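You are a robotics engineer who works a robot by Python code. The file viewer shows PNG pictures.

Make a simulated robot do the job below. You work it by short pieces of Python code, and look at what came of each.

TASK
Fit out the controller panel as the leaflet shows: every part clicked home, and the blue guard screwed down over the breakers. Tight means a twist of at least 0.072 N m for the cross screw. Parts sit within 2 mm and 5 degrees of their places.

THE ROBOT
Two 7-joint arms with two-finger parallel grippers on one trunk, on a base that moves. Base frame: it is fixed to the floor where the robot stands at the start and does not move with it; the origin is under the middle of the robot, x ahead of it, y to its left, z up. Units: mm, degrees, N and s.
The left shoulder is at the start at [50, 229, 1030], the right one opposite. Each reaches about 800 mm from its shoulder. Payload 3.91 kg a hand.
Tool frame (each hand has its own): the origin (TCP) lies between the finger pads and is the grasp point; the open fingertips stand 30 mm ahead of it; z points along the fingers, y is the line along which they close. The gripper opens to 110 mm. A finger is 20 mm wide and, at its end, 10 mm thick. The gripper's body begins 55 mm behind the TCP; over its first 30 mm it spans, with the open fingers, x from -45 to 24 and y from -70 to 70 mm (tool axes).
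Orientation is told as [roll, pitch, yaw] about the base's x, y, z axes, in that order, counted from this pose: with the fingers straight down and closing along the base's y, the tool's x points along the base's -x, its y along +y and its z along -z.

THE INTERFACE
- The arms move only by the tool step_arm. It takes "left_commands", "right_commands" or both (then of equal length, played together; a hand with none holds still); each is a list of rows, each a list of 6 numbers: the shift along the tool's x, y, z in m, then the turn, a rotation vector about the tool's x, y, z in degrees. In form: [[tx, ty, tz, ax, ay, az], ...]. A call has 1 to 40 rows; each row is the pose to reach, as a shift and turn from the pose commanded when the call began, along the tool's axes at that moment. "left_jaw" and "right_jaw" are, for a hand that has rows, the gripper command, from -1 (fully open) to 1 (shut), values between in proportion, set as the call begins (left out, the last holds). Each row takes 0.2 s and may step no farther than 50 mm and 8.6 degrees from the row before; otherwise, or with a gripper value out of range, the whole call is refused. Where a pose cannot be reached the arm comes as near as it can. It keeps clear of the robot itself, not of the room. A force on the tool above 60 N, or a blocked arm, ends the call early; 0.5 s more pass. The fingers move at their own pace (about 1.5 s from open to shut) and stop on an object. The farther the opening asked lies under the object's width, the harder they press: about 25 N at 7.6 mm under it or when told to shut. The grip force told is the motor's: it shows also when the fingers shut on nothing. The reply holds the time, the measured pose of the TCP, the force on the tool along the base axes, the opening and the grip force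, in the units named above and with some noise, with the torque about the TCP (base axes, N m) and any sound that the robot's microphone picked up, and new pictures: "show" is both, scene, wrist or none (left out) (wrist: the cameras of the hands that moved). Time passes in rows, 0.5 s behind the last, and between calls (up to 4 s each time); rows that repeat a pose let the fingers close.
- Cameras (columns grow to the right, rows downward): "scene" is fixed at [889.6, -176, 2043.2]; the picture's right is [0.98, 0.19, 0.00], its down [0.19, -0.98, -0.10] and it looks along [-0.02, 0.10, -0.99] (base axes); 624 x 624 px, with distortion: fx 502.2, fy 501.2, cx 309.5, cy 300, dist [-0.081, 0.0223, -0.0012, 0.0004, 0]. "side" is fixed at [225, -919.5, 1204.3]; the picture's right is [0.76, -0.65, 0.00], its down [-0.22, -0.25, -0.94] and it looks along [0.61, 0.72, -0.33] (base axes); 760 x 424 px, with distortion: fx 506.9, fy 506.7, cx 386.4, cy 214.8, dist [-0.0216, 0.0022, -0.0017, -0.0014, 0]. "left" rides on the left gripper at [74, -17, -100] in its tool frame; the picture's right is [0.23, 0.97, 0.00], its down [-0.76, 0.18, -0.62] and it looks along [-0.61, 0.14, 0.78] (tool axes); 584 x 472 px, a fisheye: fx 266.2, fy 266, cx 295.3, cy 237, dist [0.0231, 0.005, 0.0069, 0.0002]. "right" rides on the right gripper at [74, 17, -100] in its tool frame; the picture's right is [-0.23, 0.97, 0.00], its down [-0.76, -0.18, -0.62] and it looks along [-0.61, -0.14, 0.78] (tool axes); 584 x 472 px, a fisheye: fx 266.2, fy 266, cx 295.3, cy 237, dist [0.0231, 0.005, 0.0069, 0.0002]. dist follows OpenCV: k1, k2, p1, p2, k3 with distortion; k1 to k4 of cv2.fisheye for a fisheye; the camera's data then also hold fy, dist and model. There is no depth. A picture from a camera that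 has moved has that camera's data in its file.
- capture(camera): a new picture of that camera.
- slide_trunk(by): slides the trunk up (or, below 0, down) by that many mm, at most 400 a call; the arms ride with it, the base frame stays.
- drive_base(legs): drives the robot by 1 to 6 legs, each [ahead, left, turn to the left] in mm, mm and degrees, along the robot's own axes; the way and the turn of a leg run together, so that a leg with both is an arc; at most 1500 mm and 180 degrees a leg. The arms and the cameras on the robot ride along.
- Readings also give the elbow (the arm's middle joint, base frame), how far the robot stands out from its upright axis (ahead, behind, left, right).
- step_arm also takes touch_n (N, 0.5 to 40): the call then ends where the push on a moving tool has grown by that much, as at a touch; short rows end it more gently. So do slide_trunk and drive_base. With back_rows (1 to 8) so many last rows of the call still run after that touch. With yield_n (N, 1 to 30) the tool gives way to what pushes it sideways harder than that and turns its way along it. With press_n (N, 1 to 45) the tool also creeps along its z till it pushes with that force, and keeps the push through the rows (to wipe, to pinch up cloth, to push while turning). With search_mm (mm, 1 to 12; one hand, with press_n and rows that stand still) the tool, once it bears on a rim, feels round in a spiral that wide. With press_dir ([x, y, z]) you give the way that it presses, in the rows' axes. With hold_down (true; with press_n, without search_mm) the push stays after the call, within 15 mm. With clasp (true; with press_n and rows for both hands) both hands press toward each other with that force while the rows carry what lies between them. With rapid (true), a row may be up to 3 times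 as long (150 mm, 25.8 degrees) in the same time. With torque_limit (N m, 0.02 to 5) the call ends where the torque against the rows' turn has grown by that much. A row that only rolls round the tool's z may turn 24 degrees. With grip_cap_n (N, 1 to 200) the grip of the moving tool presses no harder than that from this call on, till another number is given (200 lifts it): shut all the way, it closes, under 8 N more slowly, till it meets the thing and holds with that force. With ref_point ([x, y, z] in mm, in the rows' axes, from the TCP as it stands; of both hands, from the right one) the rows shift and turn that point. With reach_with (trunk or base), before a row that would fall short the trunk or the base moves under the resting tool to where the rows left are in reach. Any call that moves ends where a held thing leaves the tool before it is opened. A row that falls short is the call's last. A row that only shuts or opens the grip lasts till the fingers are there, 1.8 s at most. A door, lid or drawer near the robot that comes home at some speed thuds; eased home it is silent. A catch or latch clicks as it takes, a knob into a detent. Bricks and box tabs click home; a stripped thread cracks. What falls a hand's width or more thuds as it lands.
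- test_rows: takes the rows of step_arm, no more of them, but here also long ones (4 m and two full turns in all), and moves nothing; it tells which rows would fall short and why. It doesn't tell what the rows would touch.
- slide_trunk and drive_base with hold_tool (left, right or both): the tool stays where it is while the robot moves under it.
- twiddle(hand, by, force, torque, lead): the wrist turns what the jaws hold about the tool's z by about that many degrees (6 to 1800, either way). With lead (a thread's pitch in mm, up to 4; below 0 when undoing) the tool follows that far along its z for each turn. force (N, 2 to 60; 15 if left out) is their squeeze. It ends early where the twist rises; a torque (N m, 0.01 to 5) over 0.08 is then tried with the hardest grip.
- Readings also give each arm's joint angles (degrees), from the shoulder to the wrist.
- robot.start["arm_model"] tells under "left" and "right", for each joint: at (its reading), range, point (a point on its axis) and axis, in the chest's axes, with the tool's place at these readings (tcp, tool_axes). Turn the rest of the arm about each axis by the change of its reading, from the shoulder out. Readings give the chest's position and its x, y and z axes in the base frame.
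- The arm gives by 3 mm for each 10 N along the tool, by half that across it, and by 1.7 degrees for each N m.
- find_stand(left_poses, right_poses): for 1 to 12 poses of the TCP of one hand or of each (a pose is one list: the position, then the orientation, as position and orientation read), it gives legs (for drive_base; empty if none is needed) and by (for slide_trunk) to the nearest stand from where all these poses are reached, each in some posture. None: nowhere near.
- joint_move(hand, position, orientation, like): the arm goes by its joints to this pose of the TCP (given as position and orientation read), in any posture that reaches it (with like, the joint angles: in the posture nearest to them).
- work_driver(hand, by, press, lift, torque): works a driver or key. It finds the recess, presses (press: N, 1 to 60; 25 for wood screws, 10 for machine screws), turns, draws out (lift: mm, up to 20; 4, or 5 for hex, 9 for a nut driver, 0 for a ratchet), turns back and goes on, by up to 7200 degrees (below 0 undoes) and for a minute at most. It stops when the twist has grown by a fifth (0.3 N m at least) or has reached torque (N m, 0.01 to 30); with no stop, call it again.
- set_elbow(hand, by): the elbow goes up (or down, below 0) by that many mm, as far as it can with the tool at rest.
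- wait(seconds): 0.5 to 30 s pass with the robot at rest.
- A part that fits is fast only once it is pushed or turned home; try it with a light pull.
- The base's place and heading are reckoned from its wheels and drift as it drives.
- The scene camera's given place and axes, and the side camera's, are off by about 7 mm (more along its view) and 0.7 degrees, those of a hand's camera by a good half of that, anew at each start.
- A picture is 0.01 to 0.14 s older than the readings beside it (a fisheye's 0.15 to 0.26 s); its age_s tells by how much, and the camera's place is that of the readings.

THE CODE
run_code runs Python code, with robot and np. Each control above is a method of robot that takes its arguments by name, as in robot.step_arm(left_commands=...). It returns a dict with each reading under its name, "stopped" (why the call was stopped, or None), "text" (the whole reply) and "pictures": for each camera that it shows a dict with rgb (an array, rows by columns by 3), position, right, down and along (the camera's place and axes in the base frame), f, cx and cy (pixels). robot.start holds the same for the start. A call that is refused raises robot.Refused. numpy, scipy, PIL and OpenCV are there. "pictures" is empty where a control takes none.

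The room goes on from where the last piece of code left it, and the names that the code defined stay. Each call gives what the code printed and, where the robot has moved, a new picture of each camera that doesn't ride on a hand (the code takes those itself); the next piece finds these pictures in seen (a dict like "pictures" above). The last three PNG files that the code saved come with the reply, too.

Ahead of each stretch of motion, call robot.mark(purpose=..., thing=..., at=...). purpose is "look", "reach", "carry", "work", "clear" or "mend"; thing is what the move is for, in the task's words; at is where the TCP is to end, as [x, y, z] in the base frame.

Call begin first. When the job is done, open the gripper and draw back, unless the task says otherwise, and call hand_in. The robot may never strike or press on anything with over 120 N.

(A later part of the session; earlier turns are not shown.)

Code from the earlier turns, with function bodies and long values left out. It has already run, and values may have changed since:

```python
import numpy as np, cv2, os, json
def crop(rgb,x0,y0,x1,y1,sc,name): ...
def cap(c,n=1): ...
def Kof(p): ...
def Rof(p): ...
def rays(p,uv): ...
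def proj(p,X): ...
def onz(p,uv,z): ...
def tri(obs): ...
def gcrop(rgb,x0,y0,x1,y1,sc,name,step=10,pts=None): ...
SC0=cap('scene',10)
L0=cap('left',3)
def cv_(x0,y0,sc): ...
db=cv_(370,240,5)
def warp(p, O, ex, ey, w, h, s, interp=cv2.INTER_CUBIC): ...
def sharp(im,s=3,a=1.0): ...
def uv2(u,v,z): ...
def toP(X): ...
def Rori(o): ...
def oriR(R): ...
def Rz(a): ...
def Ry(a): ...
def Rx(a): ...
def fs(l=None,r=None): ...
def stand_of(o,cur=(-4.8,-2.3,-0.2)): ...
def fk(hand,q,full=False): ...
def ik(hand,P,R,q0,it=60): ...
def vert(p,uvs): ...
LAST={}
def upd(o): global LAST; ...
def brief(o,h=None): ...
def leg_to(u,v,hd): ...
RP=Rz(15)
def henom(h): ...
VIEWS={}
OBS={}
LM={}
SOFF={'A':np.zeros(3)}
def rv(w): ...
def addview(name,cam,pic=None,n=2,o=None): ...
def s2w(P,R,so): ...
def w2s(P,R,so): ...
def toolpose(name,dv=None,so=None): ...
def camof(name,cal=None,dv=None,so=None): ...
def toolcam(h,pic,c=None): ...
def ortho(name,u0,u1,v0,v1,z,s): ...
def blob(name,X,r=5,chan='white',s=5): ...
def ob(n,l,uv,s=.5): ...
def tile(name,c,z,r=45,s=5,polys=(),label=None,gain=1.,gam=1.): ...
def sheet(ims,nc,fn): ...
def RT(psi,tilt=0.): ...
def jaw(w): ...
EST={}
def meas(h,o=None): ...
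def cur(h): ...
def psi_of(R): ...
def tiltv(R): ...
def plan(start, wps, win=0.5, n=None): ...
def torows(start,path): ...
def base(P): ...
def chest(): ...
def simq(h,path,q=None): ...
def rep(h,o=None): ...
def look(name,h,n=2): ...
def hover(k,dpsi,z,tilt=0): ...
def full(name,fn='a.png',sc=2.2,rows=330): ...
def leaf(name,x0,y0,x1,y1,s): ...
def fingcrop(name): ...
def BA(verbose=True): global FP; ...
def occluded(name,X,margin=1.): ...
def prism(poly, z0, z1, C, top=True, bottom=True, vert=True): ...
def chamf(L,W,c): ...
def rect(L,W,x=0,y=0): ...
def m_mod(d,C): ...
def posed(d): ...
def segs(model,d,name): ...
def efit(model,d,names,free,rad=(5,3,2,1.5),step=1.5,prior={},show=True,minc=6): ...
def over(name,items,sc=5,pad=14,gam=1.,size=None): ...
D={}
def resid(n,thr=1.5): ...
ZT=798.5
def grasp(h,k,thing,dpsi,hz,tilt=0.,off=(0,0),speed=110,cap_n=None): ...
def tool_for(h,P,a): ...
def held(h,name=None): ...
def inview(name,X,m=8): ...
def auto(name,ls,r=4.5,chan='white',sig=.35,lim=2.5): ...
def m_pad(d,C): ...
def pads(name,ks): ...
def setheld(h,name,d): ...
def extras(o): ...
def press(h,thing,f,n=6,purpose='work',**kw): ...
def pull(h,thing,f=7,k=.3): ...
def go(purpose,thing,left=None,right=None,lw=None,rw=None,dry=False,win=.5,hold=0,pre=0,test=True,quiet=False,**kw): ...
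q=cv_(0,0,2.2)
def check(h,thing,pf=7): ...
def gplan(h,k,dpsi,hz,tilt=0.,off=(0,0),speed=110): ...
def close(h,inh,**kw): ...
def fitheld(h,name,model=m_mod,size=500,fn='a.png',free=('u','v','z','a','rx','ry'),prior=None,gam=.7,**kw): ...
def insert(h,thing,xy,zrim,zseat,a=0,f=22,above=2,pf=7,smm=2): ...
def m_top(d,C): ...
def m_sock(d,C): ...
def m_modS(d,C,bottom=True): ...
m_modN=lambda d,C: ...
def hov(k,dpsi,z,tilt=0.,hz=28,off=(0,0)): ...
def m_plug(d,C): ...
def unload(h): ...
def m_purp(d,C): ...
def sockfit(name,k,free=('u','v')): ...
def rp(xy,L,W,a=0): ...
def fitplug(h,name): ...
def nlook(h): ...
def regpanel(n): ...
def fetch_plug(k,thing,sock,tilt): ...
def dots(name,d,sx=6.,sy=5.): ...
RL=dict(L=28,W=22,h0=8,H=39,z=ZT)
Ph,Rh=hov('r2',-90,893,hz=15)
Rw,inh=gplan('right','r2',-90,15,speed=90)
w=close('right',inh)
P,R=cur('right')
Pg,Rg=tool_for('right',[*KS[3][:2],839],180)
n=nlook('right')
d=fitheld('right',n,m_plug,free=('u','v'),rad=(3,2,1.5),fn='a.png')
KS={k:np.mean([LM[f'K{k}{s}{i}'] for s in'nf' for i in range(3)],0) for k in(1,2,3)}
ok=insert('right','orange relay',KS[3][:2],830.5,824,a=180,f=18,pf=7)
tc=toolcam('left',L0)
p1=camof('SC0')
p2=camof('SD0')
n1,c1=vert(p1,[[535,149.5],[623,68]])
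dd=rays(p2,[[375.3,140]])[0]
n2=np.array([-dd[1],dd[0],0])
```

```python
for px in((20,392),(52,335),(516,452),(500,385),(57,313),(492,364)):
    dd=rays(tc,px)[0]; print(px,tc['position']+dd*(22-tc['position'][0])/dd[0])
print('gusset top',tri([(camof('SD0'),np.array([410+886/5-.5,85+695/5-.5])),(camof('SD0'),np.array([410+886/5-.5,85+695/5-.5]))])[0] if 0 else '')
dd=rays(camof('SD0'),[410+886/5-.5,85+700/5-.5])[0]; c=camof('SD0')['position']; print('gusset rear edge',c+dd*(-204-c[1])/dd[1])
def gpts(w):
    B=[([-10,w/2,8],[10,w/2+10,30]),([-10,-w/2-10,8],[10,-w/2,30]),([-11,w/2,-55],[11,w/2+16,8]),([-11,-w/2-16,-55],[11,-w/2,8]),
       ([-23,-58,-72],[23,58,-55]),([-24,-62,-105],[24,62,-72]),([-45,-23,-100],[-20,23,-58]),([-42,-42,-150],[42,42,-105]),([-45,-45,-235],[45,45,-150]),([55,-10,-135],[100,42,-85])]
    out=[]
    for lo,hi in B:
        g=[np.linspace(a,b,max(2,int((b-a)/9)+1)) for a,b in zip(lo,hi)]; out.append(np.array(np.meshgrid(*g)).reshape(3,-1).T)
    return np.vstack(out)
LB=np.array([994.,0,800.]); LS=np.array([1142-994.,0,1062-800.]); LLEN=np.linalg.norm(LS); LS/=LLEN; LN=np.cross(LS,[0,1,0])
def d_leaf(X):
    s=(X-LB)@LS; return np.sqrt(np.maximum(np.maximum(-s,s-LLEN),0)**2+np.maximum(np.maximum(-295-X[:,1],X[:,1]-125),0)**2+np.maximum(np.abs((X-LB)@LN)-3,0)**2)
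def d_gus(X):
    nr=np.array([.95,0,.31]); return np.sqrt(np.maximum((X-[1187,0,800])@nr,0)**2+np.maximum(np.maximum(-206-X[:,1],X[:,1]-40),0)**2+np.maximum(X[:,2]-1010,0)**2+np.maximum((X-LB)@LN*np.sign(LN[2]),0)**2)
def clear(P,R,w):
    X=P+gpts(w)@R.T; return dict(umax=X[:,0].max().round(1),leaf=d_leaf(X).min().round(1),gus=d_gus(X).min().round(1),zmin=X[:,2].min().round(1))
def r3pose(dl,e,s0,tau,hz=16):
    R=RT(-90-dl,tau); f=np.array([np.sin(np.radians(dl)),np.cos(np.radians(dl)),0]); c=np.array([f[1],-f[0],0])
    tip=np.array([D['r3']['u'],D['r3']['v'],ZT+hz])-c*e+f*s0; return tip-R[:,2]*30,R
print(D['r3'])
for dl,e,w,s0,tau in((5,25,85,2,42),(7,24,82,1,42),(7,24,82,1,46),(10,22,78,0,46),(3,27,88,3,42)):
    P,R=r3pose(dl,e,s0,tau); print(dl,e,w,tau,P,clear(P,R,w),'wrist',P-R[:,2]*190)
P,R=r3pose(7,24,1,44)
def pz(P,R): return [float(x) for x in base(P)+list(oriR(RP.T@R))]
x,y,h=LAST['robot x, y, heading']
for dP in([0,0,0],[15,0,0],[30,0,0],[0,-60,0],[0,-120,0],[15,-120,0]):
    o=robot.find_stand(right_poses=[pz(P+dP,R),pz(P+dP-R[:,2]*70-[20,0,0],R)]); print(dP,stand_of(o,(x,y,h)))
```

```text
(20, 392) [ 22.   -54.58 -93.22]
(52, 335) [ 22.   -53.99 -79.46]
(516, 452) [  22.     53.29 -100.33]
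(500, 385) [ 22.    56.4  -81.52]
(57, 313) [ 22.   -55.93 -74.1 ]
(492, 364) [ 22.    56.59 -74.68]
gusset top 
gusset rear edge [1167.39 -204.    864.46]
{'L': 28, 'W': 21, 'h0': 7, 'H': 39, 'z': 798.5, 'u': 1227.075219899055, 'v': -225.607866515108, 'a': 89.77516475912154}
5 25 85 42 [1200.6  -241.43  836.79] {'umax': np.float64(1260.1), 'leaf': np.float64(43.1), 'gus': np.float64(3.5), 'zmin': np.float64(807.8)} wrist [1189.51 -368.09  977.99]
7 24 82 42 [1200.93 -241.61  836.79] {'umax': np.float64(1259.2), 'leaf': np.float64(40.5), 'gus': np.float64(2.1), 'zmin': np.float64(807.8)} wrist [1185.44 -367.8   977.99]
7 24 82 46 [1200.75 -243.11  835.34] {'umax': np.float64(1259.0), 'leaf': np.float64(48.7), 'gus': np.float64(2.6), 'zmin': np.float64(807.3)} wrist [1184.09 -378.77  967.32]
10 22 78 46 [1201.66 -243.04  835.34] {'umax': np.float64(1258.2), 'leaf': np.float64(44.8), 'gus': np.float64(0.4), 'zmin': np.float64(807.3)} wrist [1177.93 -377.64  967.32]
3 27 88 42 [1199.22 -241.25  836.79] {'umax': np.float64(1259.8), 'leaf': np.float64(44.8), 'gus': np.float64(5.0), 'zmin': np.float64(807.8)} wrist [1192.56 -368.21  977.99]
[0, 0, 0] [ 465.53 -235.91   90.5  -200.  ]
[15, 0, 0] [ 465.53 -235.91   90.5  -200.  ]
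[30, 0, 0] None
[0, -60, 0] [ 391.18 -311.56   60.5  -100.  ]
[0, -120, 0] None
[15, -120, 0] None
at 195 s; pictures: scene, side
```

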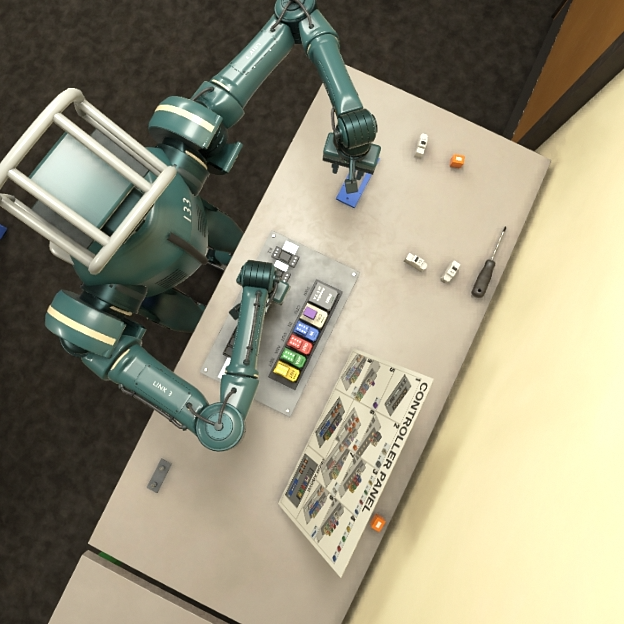

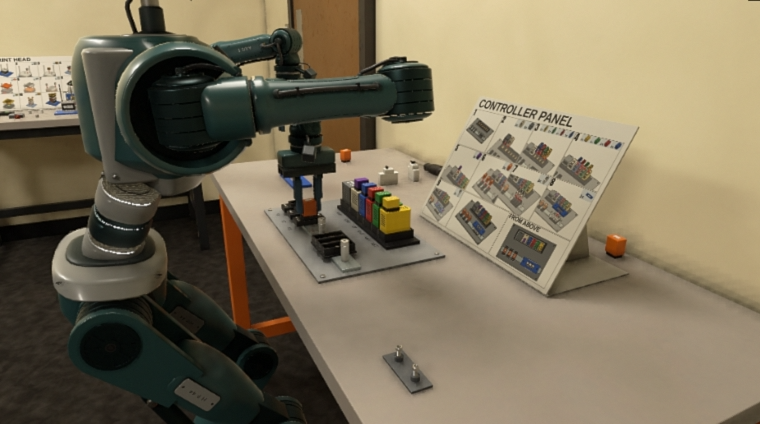

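```python
seen_={}
for z in (850,910,980):
  for U in (1150,1170,1190,1210,1230):
    for v in (-300,-370,-440):
        s=stand_of(robot.find_stand(right_poses=[pz(np.array([U,v,z]),RT(0))]),(x,y,h))
        if s is not None: seen_.setdefault((int(round(s[3])),int(round(s[2]/15)*15)),set()).add((int(s[0]),int(s[1])))
for k in sorted(seen_): print(k,sorted(seen_[k],reverse=True))
gcrop(seen['side']['rgb'],0,120,330,424,3.5,'a.png',20)
```

```text
(-200, 90) [(465, -235)]
(0, 60) [(391, -311), (390, -236), (389, -161)]
(0, 90) [(391, -311)]
at 195 s; pictures: scene, side, a.png
```

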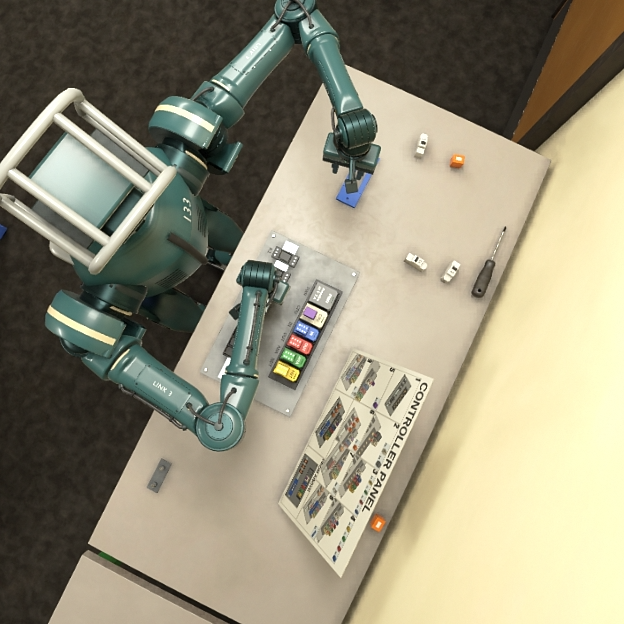

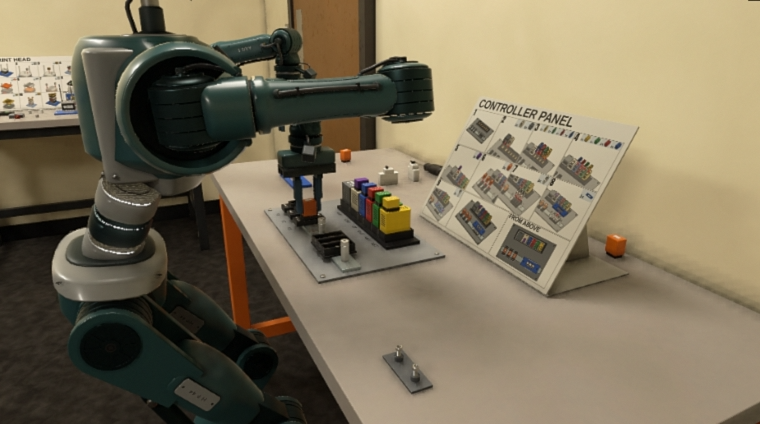

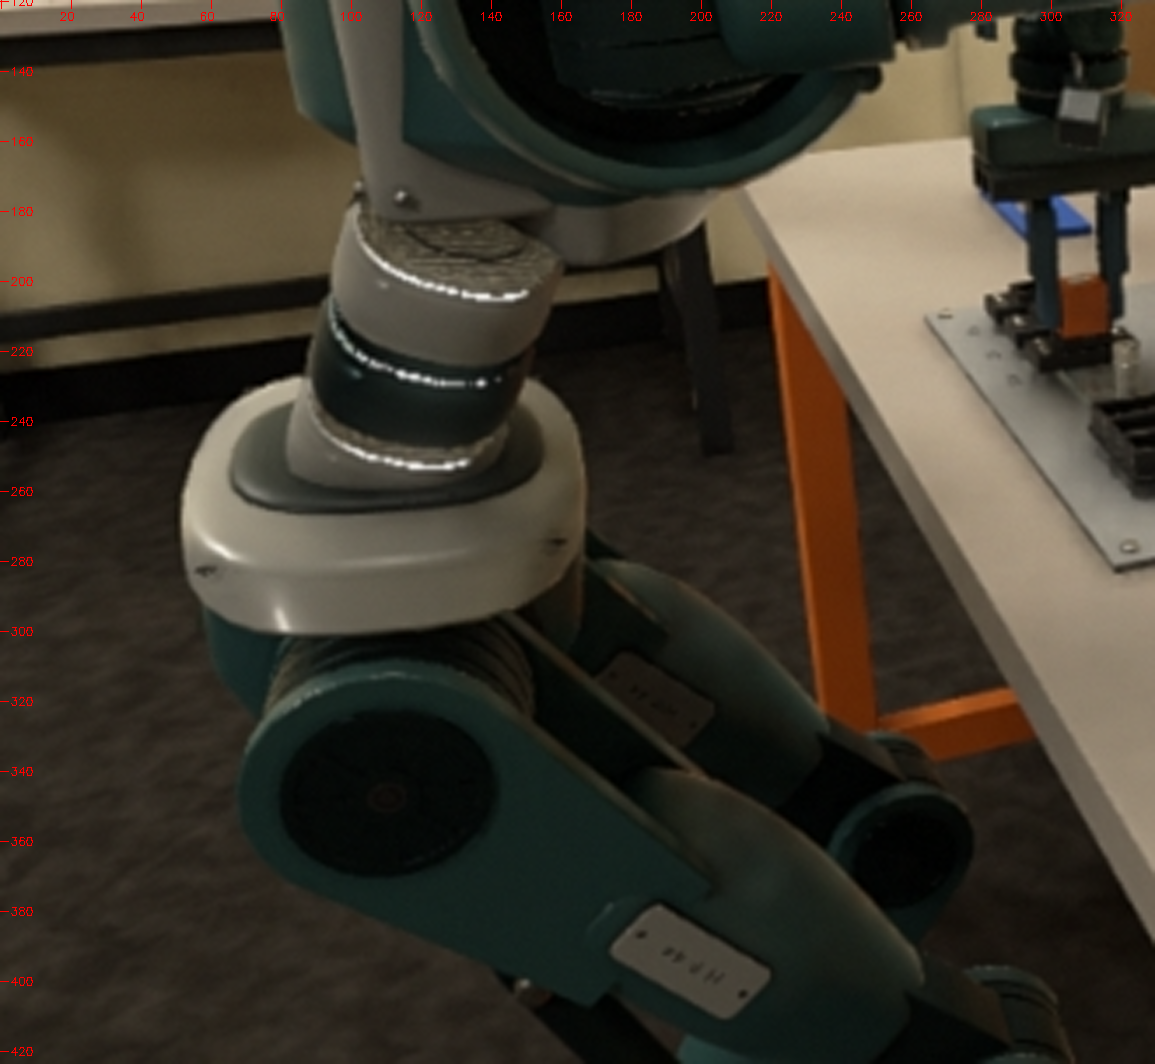

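```python
print('blue foot',onz(camof('L4'),[q(283,460),q(150,490)],20),onz(camof('SC0'),[[5,230]],20),'top corner',onz(camof('L4'),q(45,433),800))
P,R=unload('right')
Rw=[(P+[0,0,55],R,130),(np.array([745,-60,975]),RT(25),230),(np.array([720,-310,985]),RT(-55,10),230)]
paths=go(None,None,None,Rw,dry=True,pre=2)
print(LAST['left_elbow'],RP@np.array(LAST['left_elbow']))
# arm at the planned stand
C=np.array([405,-410,1100.]); Rc=Rz(75); Pg,Rg=r3pose(5,21,3,43)
q0=simq('right',paths['right'])[-1][0]
S=(C+Rc@(paths['right'][-1][0]-chest()[0]),Rc@paths['right'][-1][1]); print(S[0],psi_of(S[1]))
Ph=Pg-Rg[:,2]*65-[18,0,0]
pp=plan(S,[(np.array([1060,-400,930]),RT(-75,36),230),(Ph,Rg,150),(Pg,Rg,100)])
for i,(P_,R_) in enumerate(pp):
    q0,e=ik('right',Rc.T@(P_-C),Rc.T@R_,q0); pts=C+fk('right',q0,True)[2]@Rc.T
    fa=pts[3]+np.linspace(0,1,20)[:,None]*(pts[5]-pts[3])
    if i%2: print(i,q0.round(0),round(e,3),pts[3].round(0),{k:float(v) for k,v in clear(P_,R_,78).items()},'forearm %.0f'%(d_leaf(fa).min()-50))
```

```text
blue foot [[ -480.8    -51.57    20.  ]
 [-1143.17   -30.38    20.  ]] [[-481.77  -36.35   20.  ]] top corner [[259.62 550.94 800.  ]]
25 rows; every row is in reach
right q end [ 112.  105.  -93.  119.  104. -112.   74.] elbow [ 460. -394. 1074.] err 0.0003
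[735.7, 497.0, 1120.3] [ 582.    670.48 1120.3 ]
[ 906.79 -276.47  988.1 ] 20.00000000000001
1 [ 112.  107.  -93.  117.  105. -111.   76.] 0.0 [ 915. -562. 1073.] {'umax': 1016.8, 'leaf': 126.1, 'gus': 147.8, 'zmin': 951.7} forearm 163
3 [ 112.  113.  -93.  113.  105. -108.   81.] 0.0 [ 899. -587. 1061.] {'umax': 1047.2, 'leaf': 99.7, 'gus': 124.9, 'zmin': 940.1} forearm 127
5 [ 112.  118.  -94.  108.  106. -105.   87.] 0.0 [ 882. -608. 1050.] {'umax': 1090.8, 'leaf': 72.3, 'gus': 105.2, 'zmin': 929.2} forearm 105
7 [ 113.  123.  -94.  103.  107. -102.   93.] 0.0 [ 866. -625. 1040.] {'umax': 1122.6, 'leaf': 40.5, 'gus': 103.3, 'zmin': 919.6} forearm 104
9 [114. 126. -95.  98. 107. -98.  99.] 0.0 [ 852. -637. 1031.] {'umax': 1142.0, 'leaf': 28.3, 'gus': 111.2, 'zmin': 911.3} forearm 122
11 [114. 130. -95.  93. 107. -94. 107.] 0.0 [ 840. -645. 1023.] {'umax': 1149.6, 'leaf': 48.4, 'gus': 136.2, 'zmin': 904.2} forearm 149
13 [116. 129. -97.  88. 107. -88. 113.] 0.0 [ 843. -641. 1018.] {'umax': 1157.4, 'leaf': 56.5, 'gus': 142.4, 'zmin': 894.5} forearm 155
15 [ 120.  123. -105.   80.  107.  -80.  117.] 0.0 [ 868. -615. 1019.] {'umax': 1185.2, 'leaf': 27.7, 'gus': 111.0, 'zmin': 879.6} forearm 123
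17 [ 126.  116. -114.   71.  109.  -71.  119.] 0.0 [ 893. -583. 1024.] {'umax': 1218.0, 'leaf': 15.3, 'gus': 75.8, 'zmin': 864.5} forearm 92
19 [ 132.  109. -128.   62.  115.  -63.  117.] 0.0 [ 914. -551. 1034.] {'umax': 1245.7, 'leaf': 36.3, 'gus': 38.6, 'zmin': 844.6} forearm 71
21 [ 131.   99. -145.   54.  136.  -54.  108.] 0.001 [ 932. -518. 1062.] {'umax': 1258.6, 'leaf': 44.9, 'gus': 13.4, 'zmin': 818.6} forearm 60
23 [ 115.   91. -145.   50.  158.  -50.   98.] 0.0 [ 942. -491. 1087.] {'umax': 1263.6, 'leaf': 47.9, 'gus': 3.2, 'zmin': 807.7} forearm 53
at 195 s; pictures: scene, side
```

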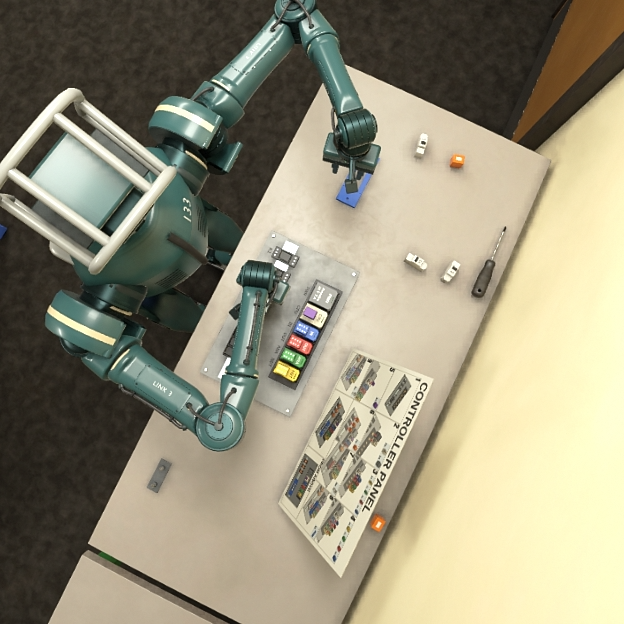

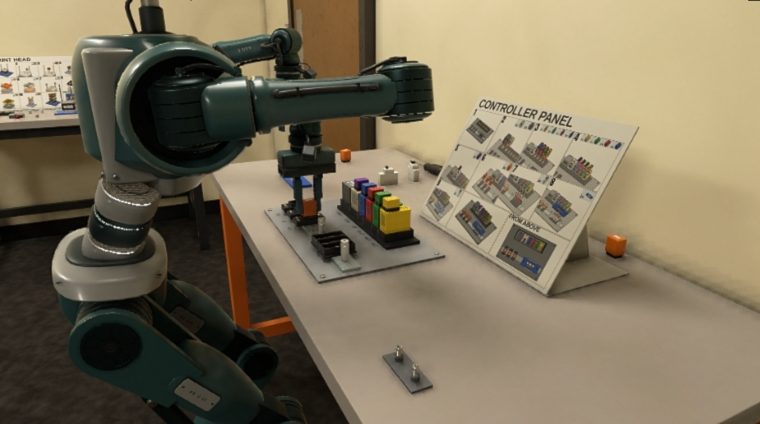

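```python
o=go('reach','orange relay behind the leaflet',None,Rw,rw=78,pre=2)
lg=leg_to(407,-410,75); print(lg)
robot.mark(purpose='reach',thing='orange relay behind the leaflet',at=base([907,-276,988]))
o=upd(robot.drive_base(legs=[lg])); extras(o)
STAND='B'; SOFF['B']=np.zeros(3); EST['left']=EST['right']=None
x,y,h=o['robot x, y, heading']; print(toP([x,y,0]),h+15,chest()[0]); rep('right'); rep('left')
n=nlook('right'); full(n,'a.png')
```

```text
t201.3 right P [ 720.99 -309.96  984.5 ] psi -55.2 z [-5.6   8.23] dCMD [ 0.99  0.04 -0.5 ] F [-0.34  0.12  0.1 ] M [ 0.01 -0.02 -0.02] w 78.1 g 0.1 q [108, 104, -89, 119, 105, -111, 74]
[-407.98458423638846, -429.9800843582665, 74.5]
  >> {'stopped': "stopped in leg 1: the robot was blocked (the scanner: something stands in the base's way); the commanded pose is now the measured one", 'stops so far': 1}
[ 387.65 -360.24    0.  ] 69.2 [ 385.84 -358.14 1095.2 ]
t209.6 right P [ 898.74 -276.72  985.7 ] psi 13.8 z [-9.66 -2.37] dCMD [178.74  33.28   0.7 ] F [-0.68 -0.18  0.4 ] M [ 0.   -0.04 -0.04] w 78.1 g 0.1 q [108, 104, -89, 119, 105, -111, 74]
t209.6 left P [199.24  78.23 983.8 ] psi 168.9 z [ 0.35 -0.27] dCMD [-600.76 -391.77   -1.2 ] F [ 0.7   0.08 -0.2 ] M [-0.03  0.02 -0.01] w 44.1 g 0.1 q [108, 79, -93, 124, -78, 100, -34]
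R12 dis [-0.71  0.42  1.08  0.11 -0.03 -0.18]
at 210 s; pictures: scene, side, a.png
```

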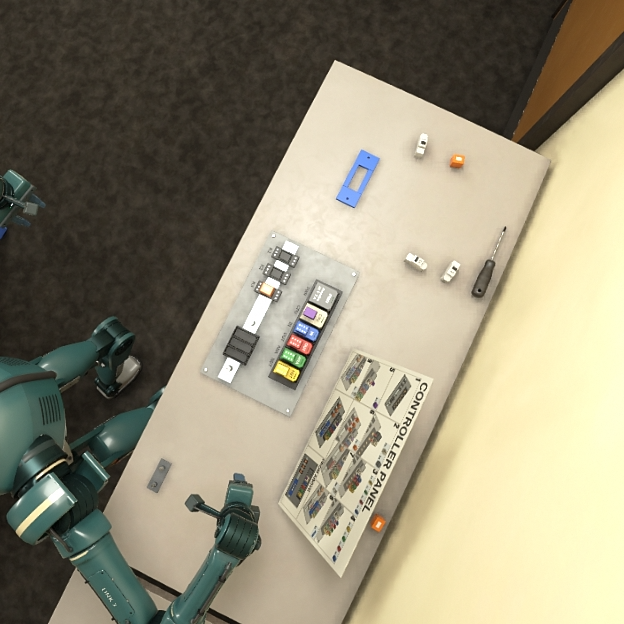

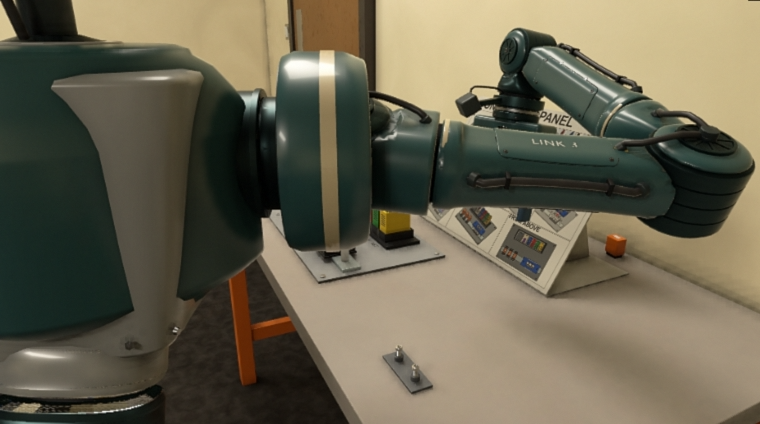

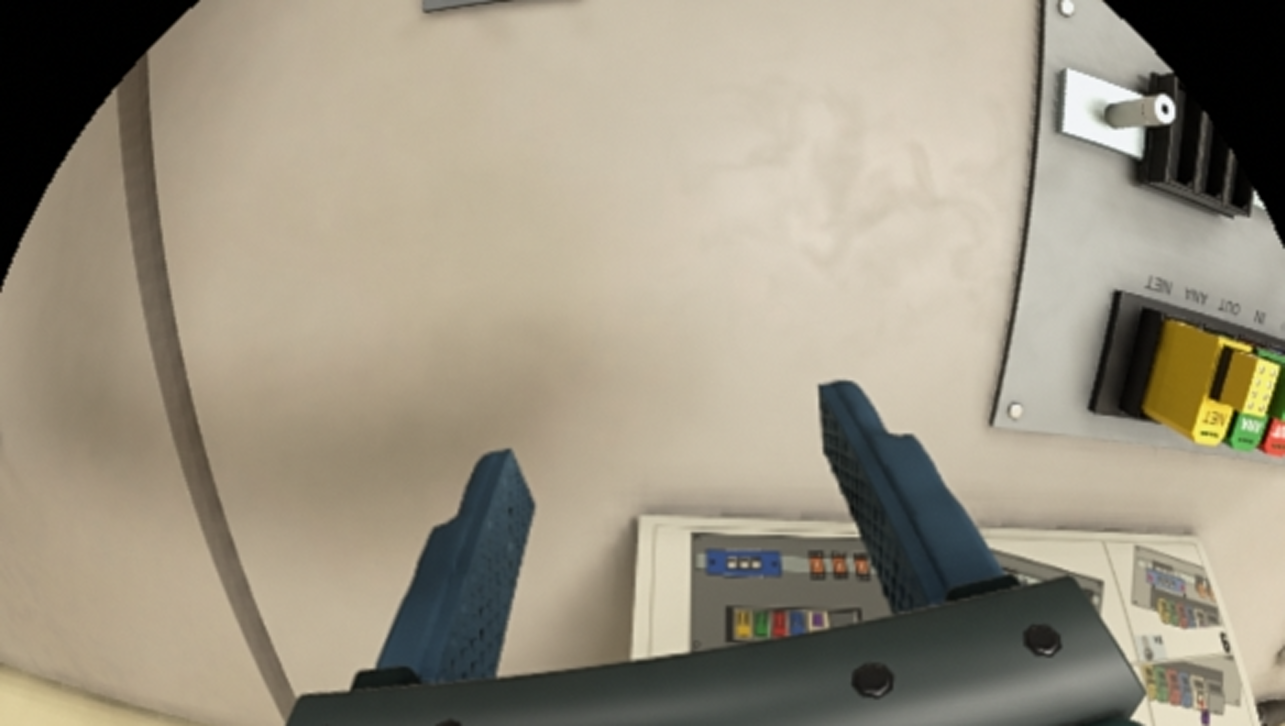

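```python
for l,x_ in dict(C=(1067,7),D=(1015,410),post2=(1165,108),leafBR=(640,517),holder2=(424,11),leafBL=(1196,537)).items(): ob(n,l,q(*x_),.6)
BA(); print(resid(n,.8)); print(chest()[0])
def gpts(w):
    B=[([-10,w/2,8],[10,w/2+10,30]),([-10,-w/2-10,8],[10,-w/2,30]),([-11,w/2,-55],[11,w/2+16,8]),([-11,-w/2-16,-55],[11,-w/2,8]),
       ([-23,-57.5,-105],[23,57.5,-55]),([-45,-23,-100],[-20,23,-58]),([-42,-42,-150],[42,42,-105]),([-45,-45,-235],[45,45,-150]),([55,-10,-135],[100,42,-85])]
    out=[]
    for lo,hi in B:
        g=[np.linspace(a,b,max(2,int((b-a)/9)+1)) for a,b in zip(lo,hi)]; out.append(np.array(np.meshgrid(*g)).reshape(3,-1).T)
    return np.vstack(out)
def audit(h,path,w,every=2):
    C,Rc=chest(); q0=np.array(LAST[h+'_joint angles'])
    for i,(P_,R_) in enumerate(path):
        q0,e=ik(h,Rc.T@(P_-C),Rc.T@R_,q0); pts=C+fk(h,q0,True)[2]@Rc.T; fa=pts[3]+np.linspace(0,1,20)[:,None]*(pts[5]-pts[3])
        if i%every==every-1 or i==len(path)-1: print(i,q0.round().astype(int).tolist(),round(e,3),pts[3].round(),{k:float(v) for k,v in clear(P_,R_,w).items()},'forearm %.0f'%(d_leaf(fa).min()-50))
Pg,Rg=r3pose(6,22,3,44); Ph=Pg-Rg[:,2]*62-[10,0,0]; print(Pg,clear(Pg,Rg,78))
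Rw=[(np.array([1040,-410,935]),RT(-68,33),230),(np.array([1165,-365,900]),Rg,180),(Ph,Rg,110)]
paths=go(None,None,None,Rw+[(Pg,Rg,100)],dry=True); audit('right',paths['right'],78)
```

```text
left [-1.22  3.98  3.05 -0.08 -0.15  0.18] +- [0.31 0.24 0.37 0.07 0.07 0.06]
right [ 4.82 -2.89  0.35  0.1  -0.23  0.42] +- [0.34 0.26 0.39 0.07 0.08 0.06]
FP [-0.23  1.22] {'R1': 1.48, 'R10': 0.65, 'R11': 0.34, 'R12': 0.58, 'fing': 0.52} {'A': array([0., 0., 0.]), 'B': array([-4.37, -2.57,  0.66])} DV R12 [-0.01 -0.   -0.29 -0.    0.01  0.  ]
{}
[ 386.77 -366.02 1095.2 ]
[1203.33 -241.05  836.08] {'umax': np.float64(1259.4), 'leaf': np.float64(47.4), 'gus': np.float64(2.0), 'zmin': np.float64(807.6)}
24 rows; every row is in reach
right q end [  72.   85. -104.   42.  162.  -55.   94.] elbow [ 922. -463. 1077.] err 0.001
1 [108, 107, -90, 117, 105, -110, 76] 0.0 [ 880. -564. 1073.] {'umax': 1007.0, 'leaf': 132.0, 'gus': 151.7, 'zmin': 948.6} forearm 168
3 [108, 113, -91, 111, 106, -108, 80] 0.0 [ 862. -588. 1063.] {'umax': 1045.9, 'leaf': 101.1, 'gus': 127.5, 'zmin': 937.4} forearm 132
5 [108, 118, -91, 105, 107, -105, 85] 0.0 [ 845. -607. 1055.] {'umax': 1088.5, 'leaf': 73.6, 'gus': 114.1, 'zmin': 927.0} forearm 114
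7 [109, 121, -92, 99, 108, -102, 91] 0.0 [ 831. -620. 1048.] {'umax': 1119.1, 'leaf': 45.0, 'gus': 118.5, 'zmin': 918.0} forearm 120
9 [110, 124, -93, 92, 109, -99, 97] 0.0 [ 820. -628. 1041.] {'umax': 1137.4, 'leaf': 47.7, 'gus': 135.6, 'zmin': 910.2} forearm 144
11 [111, 124, -95, 84, 110, -94, 103] 0.0 [ 820. -627. 1036.] {'umax': 1151.4, 'leaf': 71.2, 'gus': 155.3, 'zmin': 900.5} forearm 165
13 [116, 119, -102, 72, 112, -83, 108] 0.0 [ 842. -604. 1032.] {'umax': 1178.7, 'leaf': 62.9, 'gus': 146.1, 'zmin': 884.1} forearm 159
15 [122, 113, -112, 62, 116, -73, 110] 0.0 [ 866. -576. 1034.] {'umax': 1219.7, 'leaf': 51.2, 'gus': 116.7, 'zmin': 869.8} forearm 141
17 [126, 107, -122, 58, 121, -68, 111] 0.0 [ 884. -550. 1043.] {'umax': 1235.7, 'leaf': 40.6, 'gus': 76.2, 'zmin': 859.6} forearm 106
19 [131, 100, -138, 53, 131, -61, 107] 0.001 [ 902. -521. 1058.] {'umax': 1246.8, 'leaf': 40.1, 'gus': 39.7, 'zmin': 844.4} forearm 77
21 [105, 88, -137, 46, 162, -55, 95] 0.001 [ 919. -476. 1088.] {'umax': 1255.8, 'leaf': 45.5, 'gus': 12.8, 'zmin': 818.7} forearm 57
23 [72, 85, -104, 42, 162, -55, 94] 0.0 [ 922. -463. 1077.] {'umax': 1259.4, 'leaf': 47.4, 'gus': 2.0, 'zmin': 807.6} forearm 49
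at 210 s; pictures: scene, side
```

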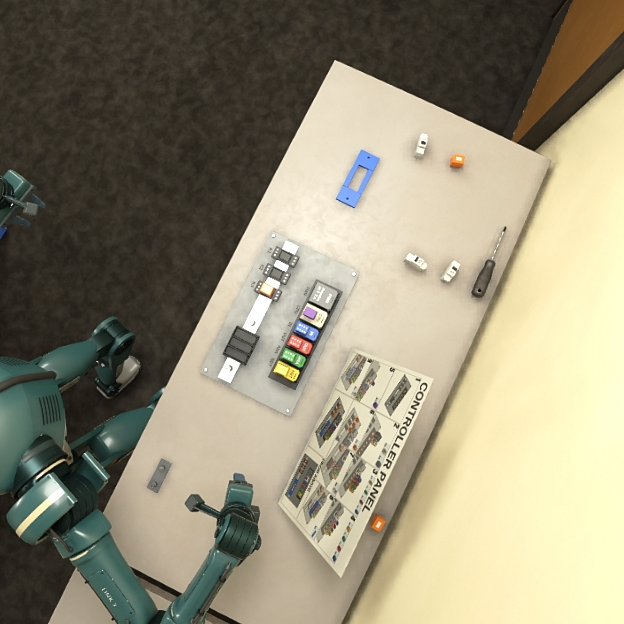

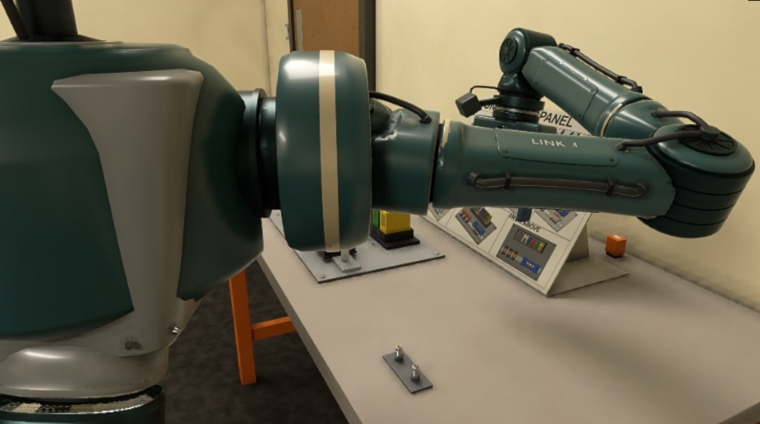

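```python
o=go('reach','orange relay behind the leaflet',None,Rw)
print('elbow',s2w(RP@np.array(o['right_elbow']),np.eye(3),SOFF['B'])[0])
n=nlook('right'); d=efit(m_plug,D['r3'],[n],['u','v','a'],rad=(8,5,3,2,1.5))
full(n,'b.png'); sheet([over(n,[(m_plug,d)],size=450),tile(n,(1205,-235),800,65,4.5,gam=.7)],2,'a.png')
```

```text
t214.2 right P [1189.44 -284.03  881.1 ] psi -95.8 z [ 4.11 39.59] dCMD [ 0.61 -0.15  0.42] F [ 0.24  0.27 -0.5 ] M [0.05 0.04 0.01] w 78.1 g 0.0 q [108, 98, -121, 54, 138, -60, 105]
  >> {'stops so far': 1}
elbow [ 902.49 -524.5  1077.9 ]
R13 dis [ 0.41 -1.22 -0.66  0.09 -0.12 -0.12]
{'u': 1228.18, 'v': -222.61, 'a': 83.78} n 58 mad 0.14
at 214 s; pictures: scene, side, b.png, a.png
```

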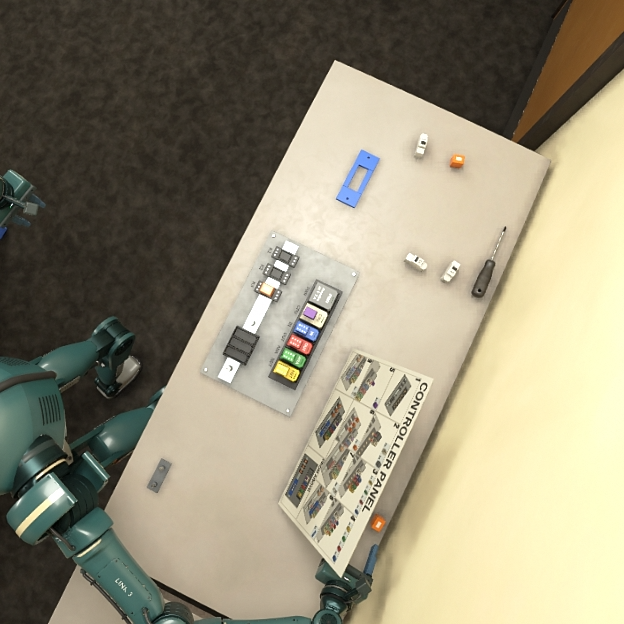

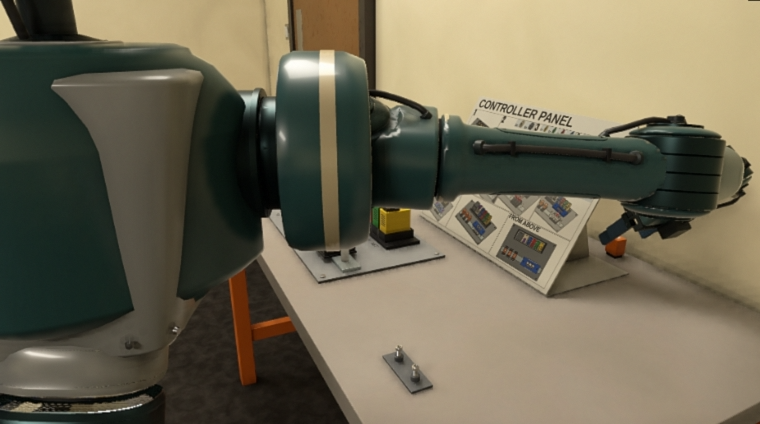

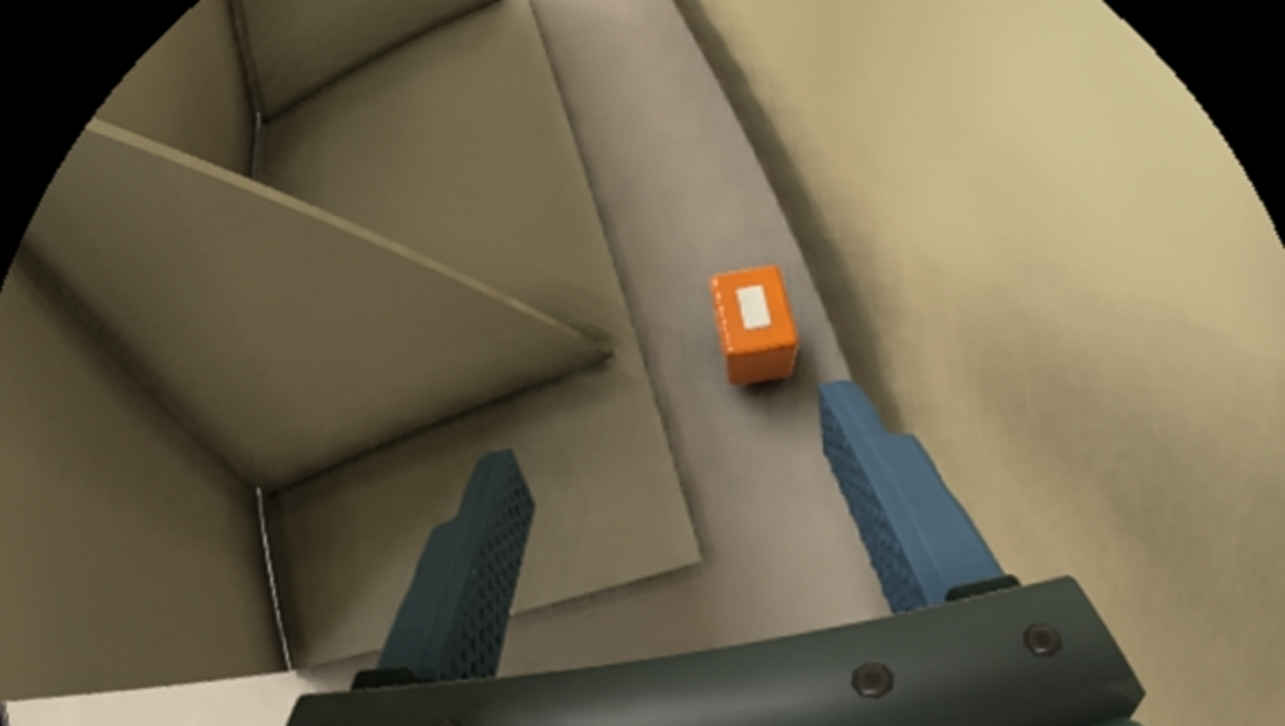

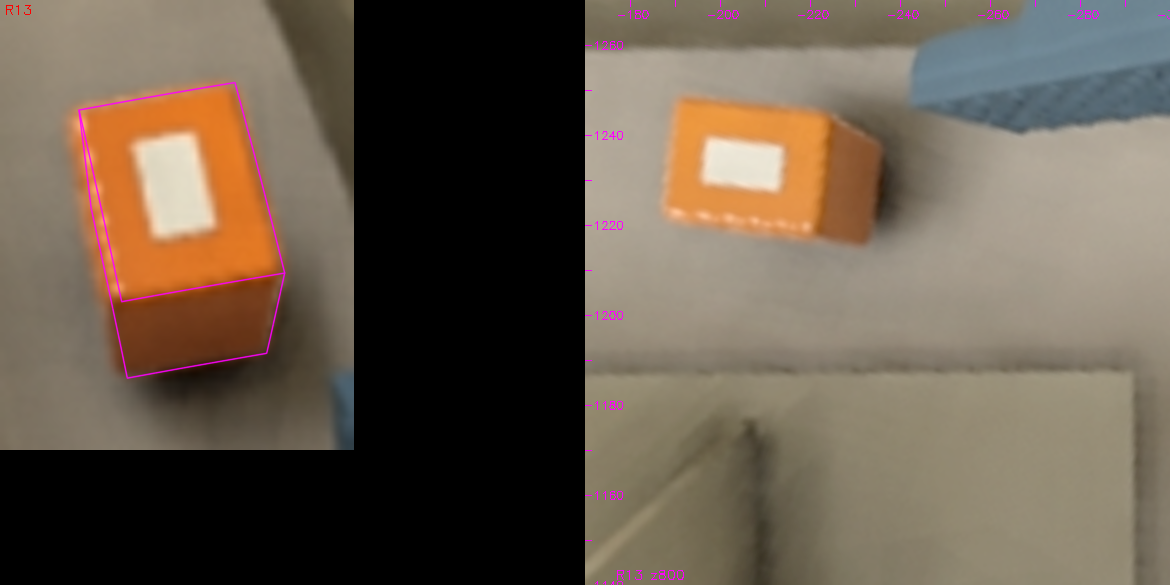

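```python
p=camof(n)
for px in((90,130),(300,213),(560,331),(610,357),(450,412),(275,494)):
    dd=rays(p,q(*px))[0]; print(px,p['position']+dd*(-207-p['position'][1])/dd[1], onz(p,q(*px),801.5)[0])
us=np.arange(1252,1300,2.)
print('u   ',us.astype(int).tolist())
for m,v0 in(('R13',-120),('L9',300),('SC0',300),('R8',-480),('R5',-450)):
    pp_=camof(m); im=warp(pp_,[1251,v0+15,ZT],[1,0,0],[0,-1,0],48,30,.5).astype(float).mean((0,2)); print(m,pp_['position'].round(),im.round().astype(int).tolist())
def m_lab(d,C):
    r=rect(d['ll'],d['lw']); return [(np.r_[r[i],d['H']],np.r_[r[(i+1)%4],d['H']]) for i in range(4)]
e2=efit(m_lab,dict(D['r2'],ll=14,lw=9),['R10'],['u','v','a','ll','lw'],rad=(3,2,1.5))
d3=efit(m_lab,dict(d,ll=e2['ll'],lw=e2['lw']),[n],['u','v','a'],rad=(3,2,1.5))
d4=efit(m_plug,dict(d3,W=22),[n],['u','v','a','W'],rad=(2,1.5))
```

```text
(90, 130) [1125.53 -207.    973.58] [746.22 248.96 801.5 ]
(300, 213) [1137.8  -207.    929.64] [1033.9   -57.98  801.5 ]
(560, 331) [1165.5  -207.    833.18] [1159.02 -190.49  801.5 ]
(610, 357) [1175.01 -207.    798.63] [1175.37 -208.25  801.5 ]
(450, 412) [1106.16 -207.    801.12] [1106.33 -207.17  801.5 ]
(275, 494) [ 997.12 -207.    792.59] [1005.56 -210.77  801.5 ]
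u    [1252, 1254, 1256, 1258, 1260, 1262, 1264, 1266, 1268, 1270, 1272, 1274, 1276, 1278, 1280, 1282, 1284, 1286, 1288, 1290, 1292, 1294, 1296, 1298]
R13 [1201. -298. 1008.] [139, 139, 138, 130, 75, 69, 70, 75, 79, 84, 97, 122, 131, 137, 141, 144, 146, 149, 152, 155, 155, 155, 156, 156]
L9 [1165.  330. 1032.] [195, 193, 190, 165, 123, 121, 125, 127, 139, 168, 189, 198, 206, 212, 218, 222, 224, 226, 229, 233, 235, 236, 236, 237]
SC0 [ 902.   56. 2051.] [177, 177, 176, 148, 112, 107, 110, 112, 120, 130, 141, 152, 169, 186, 195, 200, 205, 210, 214, 217, 219, 220, 220, 221]
R8 [ 920. -393.  962.] [152, 151, 150, 149, 144, 132, 117, 108, 106, 107, 110, 113, 116, 118, 121, 123, 126, 129, 133, 136, 139, 142, 144, 148]
R5 [ 911. -412. 1018.] [145, 144, 142, 142, 141, 127, 103, 97, 100, 104, 109, 115, 122, 130, 139, 143, 146, 148, 150, 152, 154, 156, 158, 159]
{'u': 762.42, 'v': -341.42, 'a': 97.05, 'll': 14.33, 'lw': 8.43} n 20 mad 0.07
{'u': 1227.64, 'v': -221.81, 'a': 83.36} n 20 mad 0.09
{'u': 1227.64, 'v': -222.54, 'a': 84.17, 'W': 21.92} n 64 mad 0.12
at 214 s; pictures: none, as the robot has not moved
```

```python
def d_gus(X):
    nr=np.array([.961,0,.277]); return np.sqrt(np.maximum((X-[1176,0,800])@nr,0)**2+np.maximum(np.maximum(-208-X[:,1],X[:,1]+203),0)**2+np.maximum(X[:,2]-1035,0)**2)
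D['r3']=dict(d4,W=22,a=84.); RL['W']=22
Pg,Rg=r3pose(6,14.5,6,44,16.5); print(Pg,clear(Pg,Rg,59))
Rw=[(Pg-Rg[:,2]*48,Rg,40),(Pg,Rg,40)]
o=go('reach','orange relay behind the leaflet',None,Rw,rw=59,win=.3,touch_n=6)
n=nlook('right'); full(n,'a.png')
```

```text
[1211.67 -235.78  836.58] {'umax': np.float64(1266.6), 'leaf': np.float64(50.6), 'gus': np.float64(4.0), 'zmin': np.float64(808.1)}
t217.7 right P [1212.22 -237.14  835.7 ] psi -95.8 z [ 4.11 39.59] dCMD [ 0.55 -1.36 -0.88] F [ 0.64 -0.45  0.6 ] M [ 0.04  0.01 -0.01] w 59.1 g 0.0 q [74, 82, -108, 36, 165, -58, 93]
  >> {'stops so far': 1}
R14 dis [ 1.58 -0.78  1.72  0.08  0.   -0.27]
at 218 s; pictures: scene, side, a.png
```

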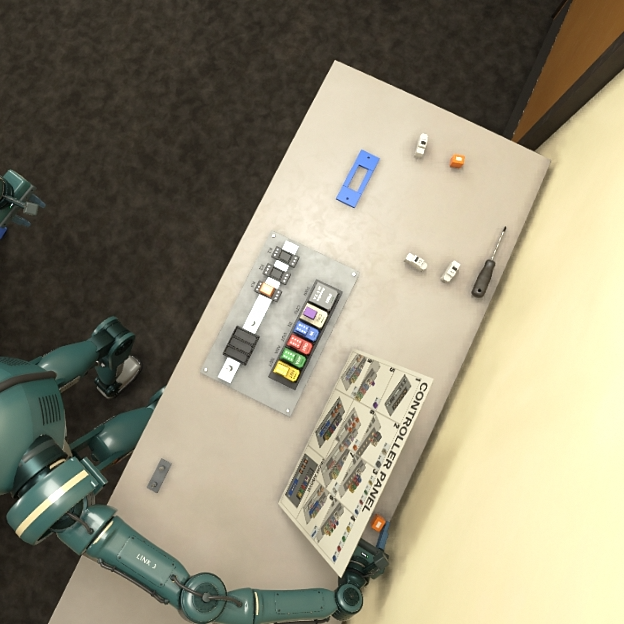

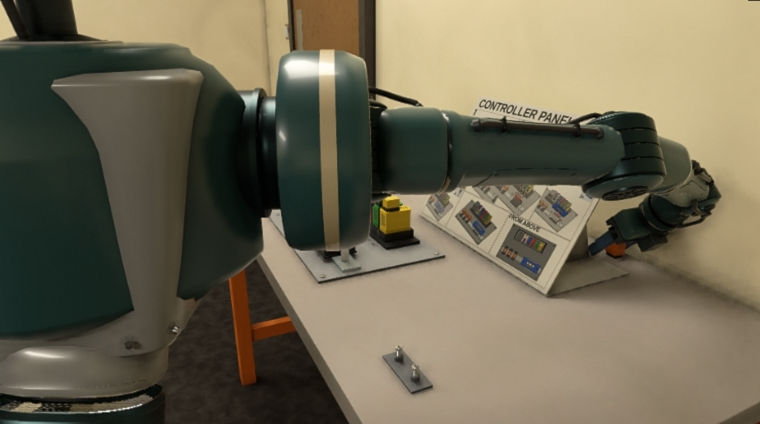

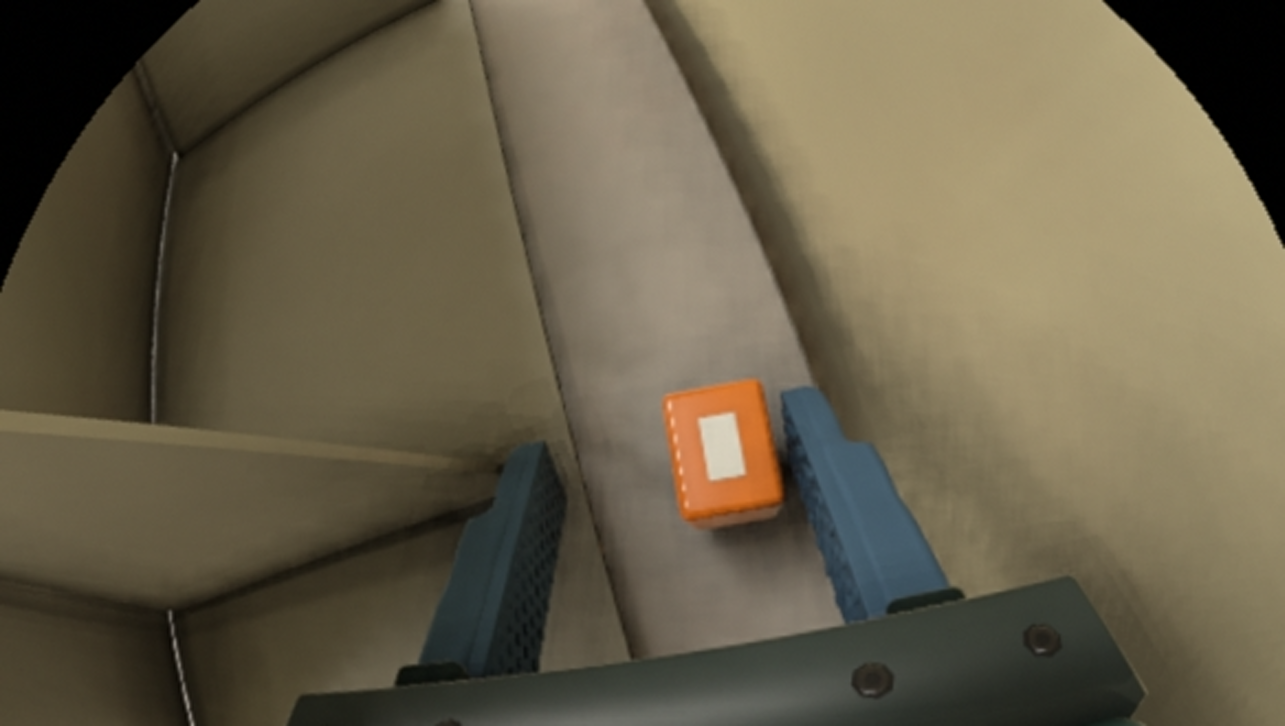

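```python
d=efit(m_plug,D['r3'],[n],['u','v','a'],rad=(4,2,1.5)); P,R=cur('right')
X,Rp=posed(d); t=R.T@(X-P); t[1]=0
robot.mark(purpose='reach',thing='orange relay behind the leaflet',at=base(P))
w=close('right',('r3',t,R.T@Rz(psi_of(R)+180)))
n=nlook('right')
dh=fitheld('right',n,m_plug,free=('u','v','a'),rad=(4,2,1.5),prior=dict(a=3)); efit(m_lab,dict(dh,ll=14.3,lw=8.4),[n],['u','v','a'],rad=(3,2,1.5))
P,R=cur('right')
Rw=[(P-R[:,2]*60+[-12,0,0],R,100),(np.array([1165,-368,902]),R,150),(np.array([1040,-412,935]),RT(-68,33),200),(np.array([895,-285,985]),RT(10,12),230)]
paths=go(None,None,None,Rw,dry=True); audit('right',paths['right'],22,3)
```

```text
{'u': 1227.11, 'v': -223.79, 'a': 82.84} n 75 mad 0.45
t218.7 right P [1212.5  -237.37  835.8 ] psi -96.2 z [ 4.49 39.55] dCMD [ 0.54 -1.44  0.17] F [0.03 1.04 0.7 ] M [-0.01  0.04 -0.02] w 22.5 g 24.8 q [74, 82, -108, 36, 165, -57, 93]
  >> {'stops so far': 1}
R15 dis [ 1.03  0.02  1.34  0.07 -0.03 -0.28]
{'u': 1215.06, 'v': -224.0, 'a': 84.17} n 70 mad 0.28
in hand [-16.65   0.96  35.57] was [-15.99   0.    36.2 ]
{'u': 1213.95, 'v': -222.82, 'a': 83.59} n 28 mad 0.41
23 rows; every row is in reach
right q end [ 63. 110. -55. 119. 114. -97.  73.] elbow [ 871. -571. 1148.] err 0.0004
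2 [74, 89, -101, 45, 156, -56, 97] 0.0 [ 917. -483. 1086.] {'umax': 1258.2, 'leaf': 47.0, 'gus': 30.0, 'zmin': 830.3} forearm 62
5 [76, 102, -98, 57, 150, -58, 100] 0.0 [ 892. -545. 1104.] {'umax': 1236.5, 'leaf': 43.3, 'gus': 81.1, 'zmin': 860.8} forearm 109
8 [74, 115, -93, 70, 145, -66, 96] 0.0 [ 853. -599. 1126.] {'umax': 1186.8, 'leaf': 65.5, 'gus': 145.4, 'zmin': 882.6} forearm 160
11 [69, 125, -86, 87, 136, -76, 88] 0.0 [ 816. -630. 1155.] {'umax': 1145.5, 'leaf': 77.3, 'gus': 145.9, 'zmin': 905.1} forearm 163
14 [67, 125, -78, 98, 129, -81, 81] 0.0 [ 819. -625. 1163.] {'umax': 1121.5, 'leaf': 71.3, 'gus': 108.2, 'zmin': 919.2} forearm 126
17 [65, 121, -68, 108, 122, -87, 76] 0.0 [ 835. -610. 1163.] {'umax': 1073.5, 'leaf': 90.0, 'gus': 71.8, 'zmin': 933.7} forearm 121
20 [63, 113, -58, 117, 116, -94, 73] 0.0 [ 862. -582. 1154.] {'umax': 1007.9, 'leaf': 134.7, 'gus': 28.1, 'zmin': 949.2} forearm 165
22 [63, 110, -55, 119, 114, -97, 73] 0.0 [ 871. -571. 1148.] {'umax': 994.3, 'leaf': 146.0, 'gus': 14.5, 'zmin': 953.6} forearm 182
at 219 s; pictures: scene, side, a.png
```

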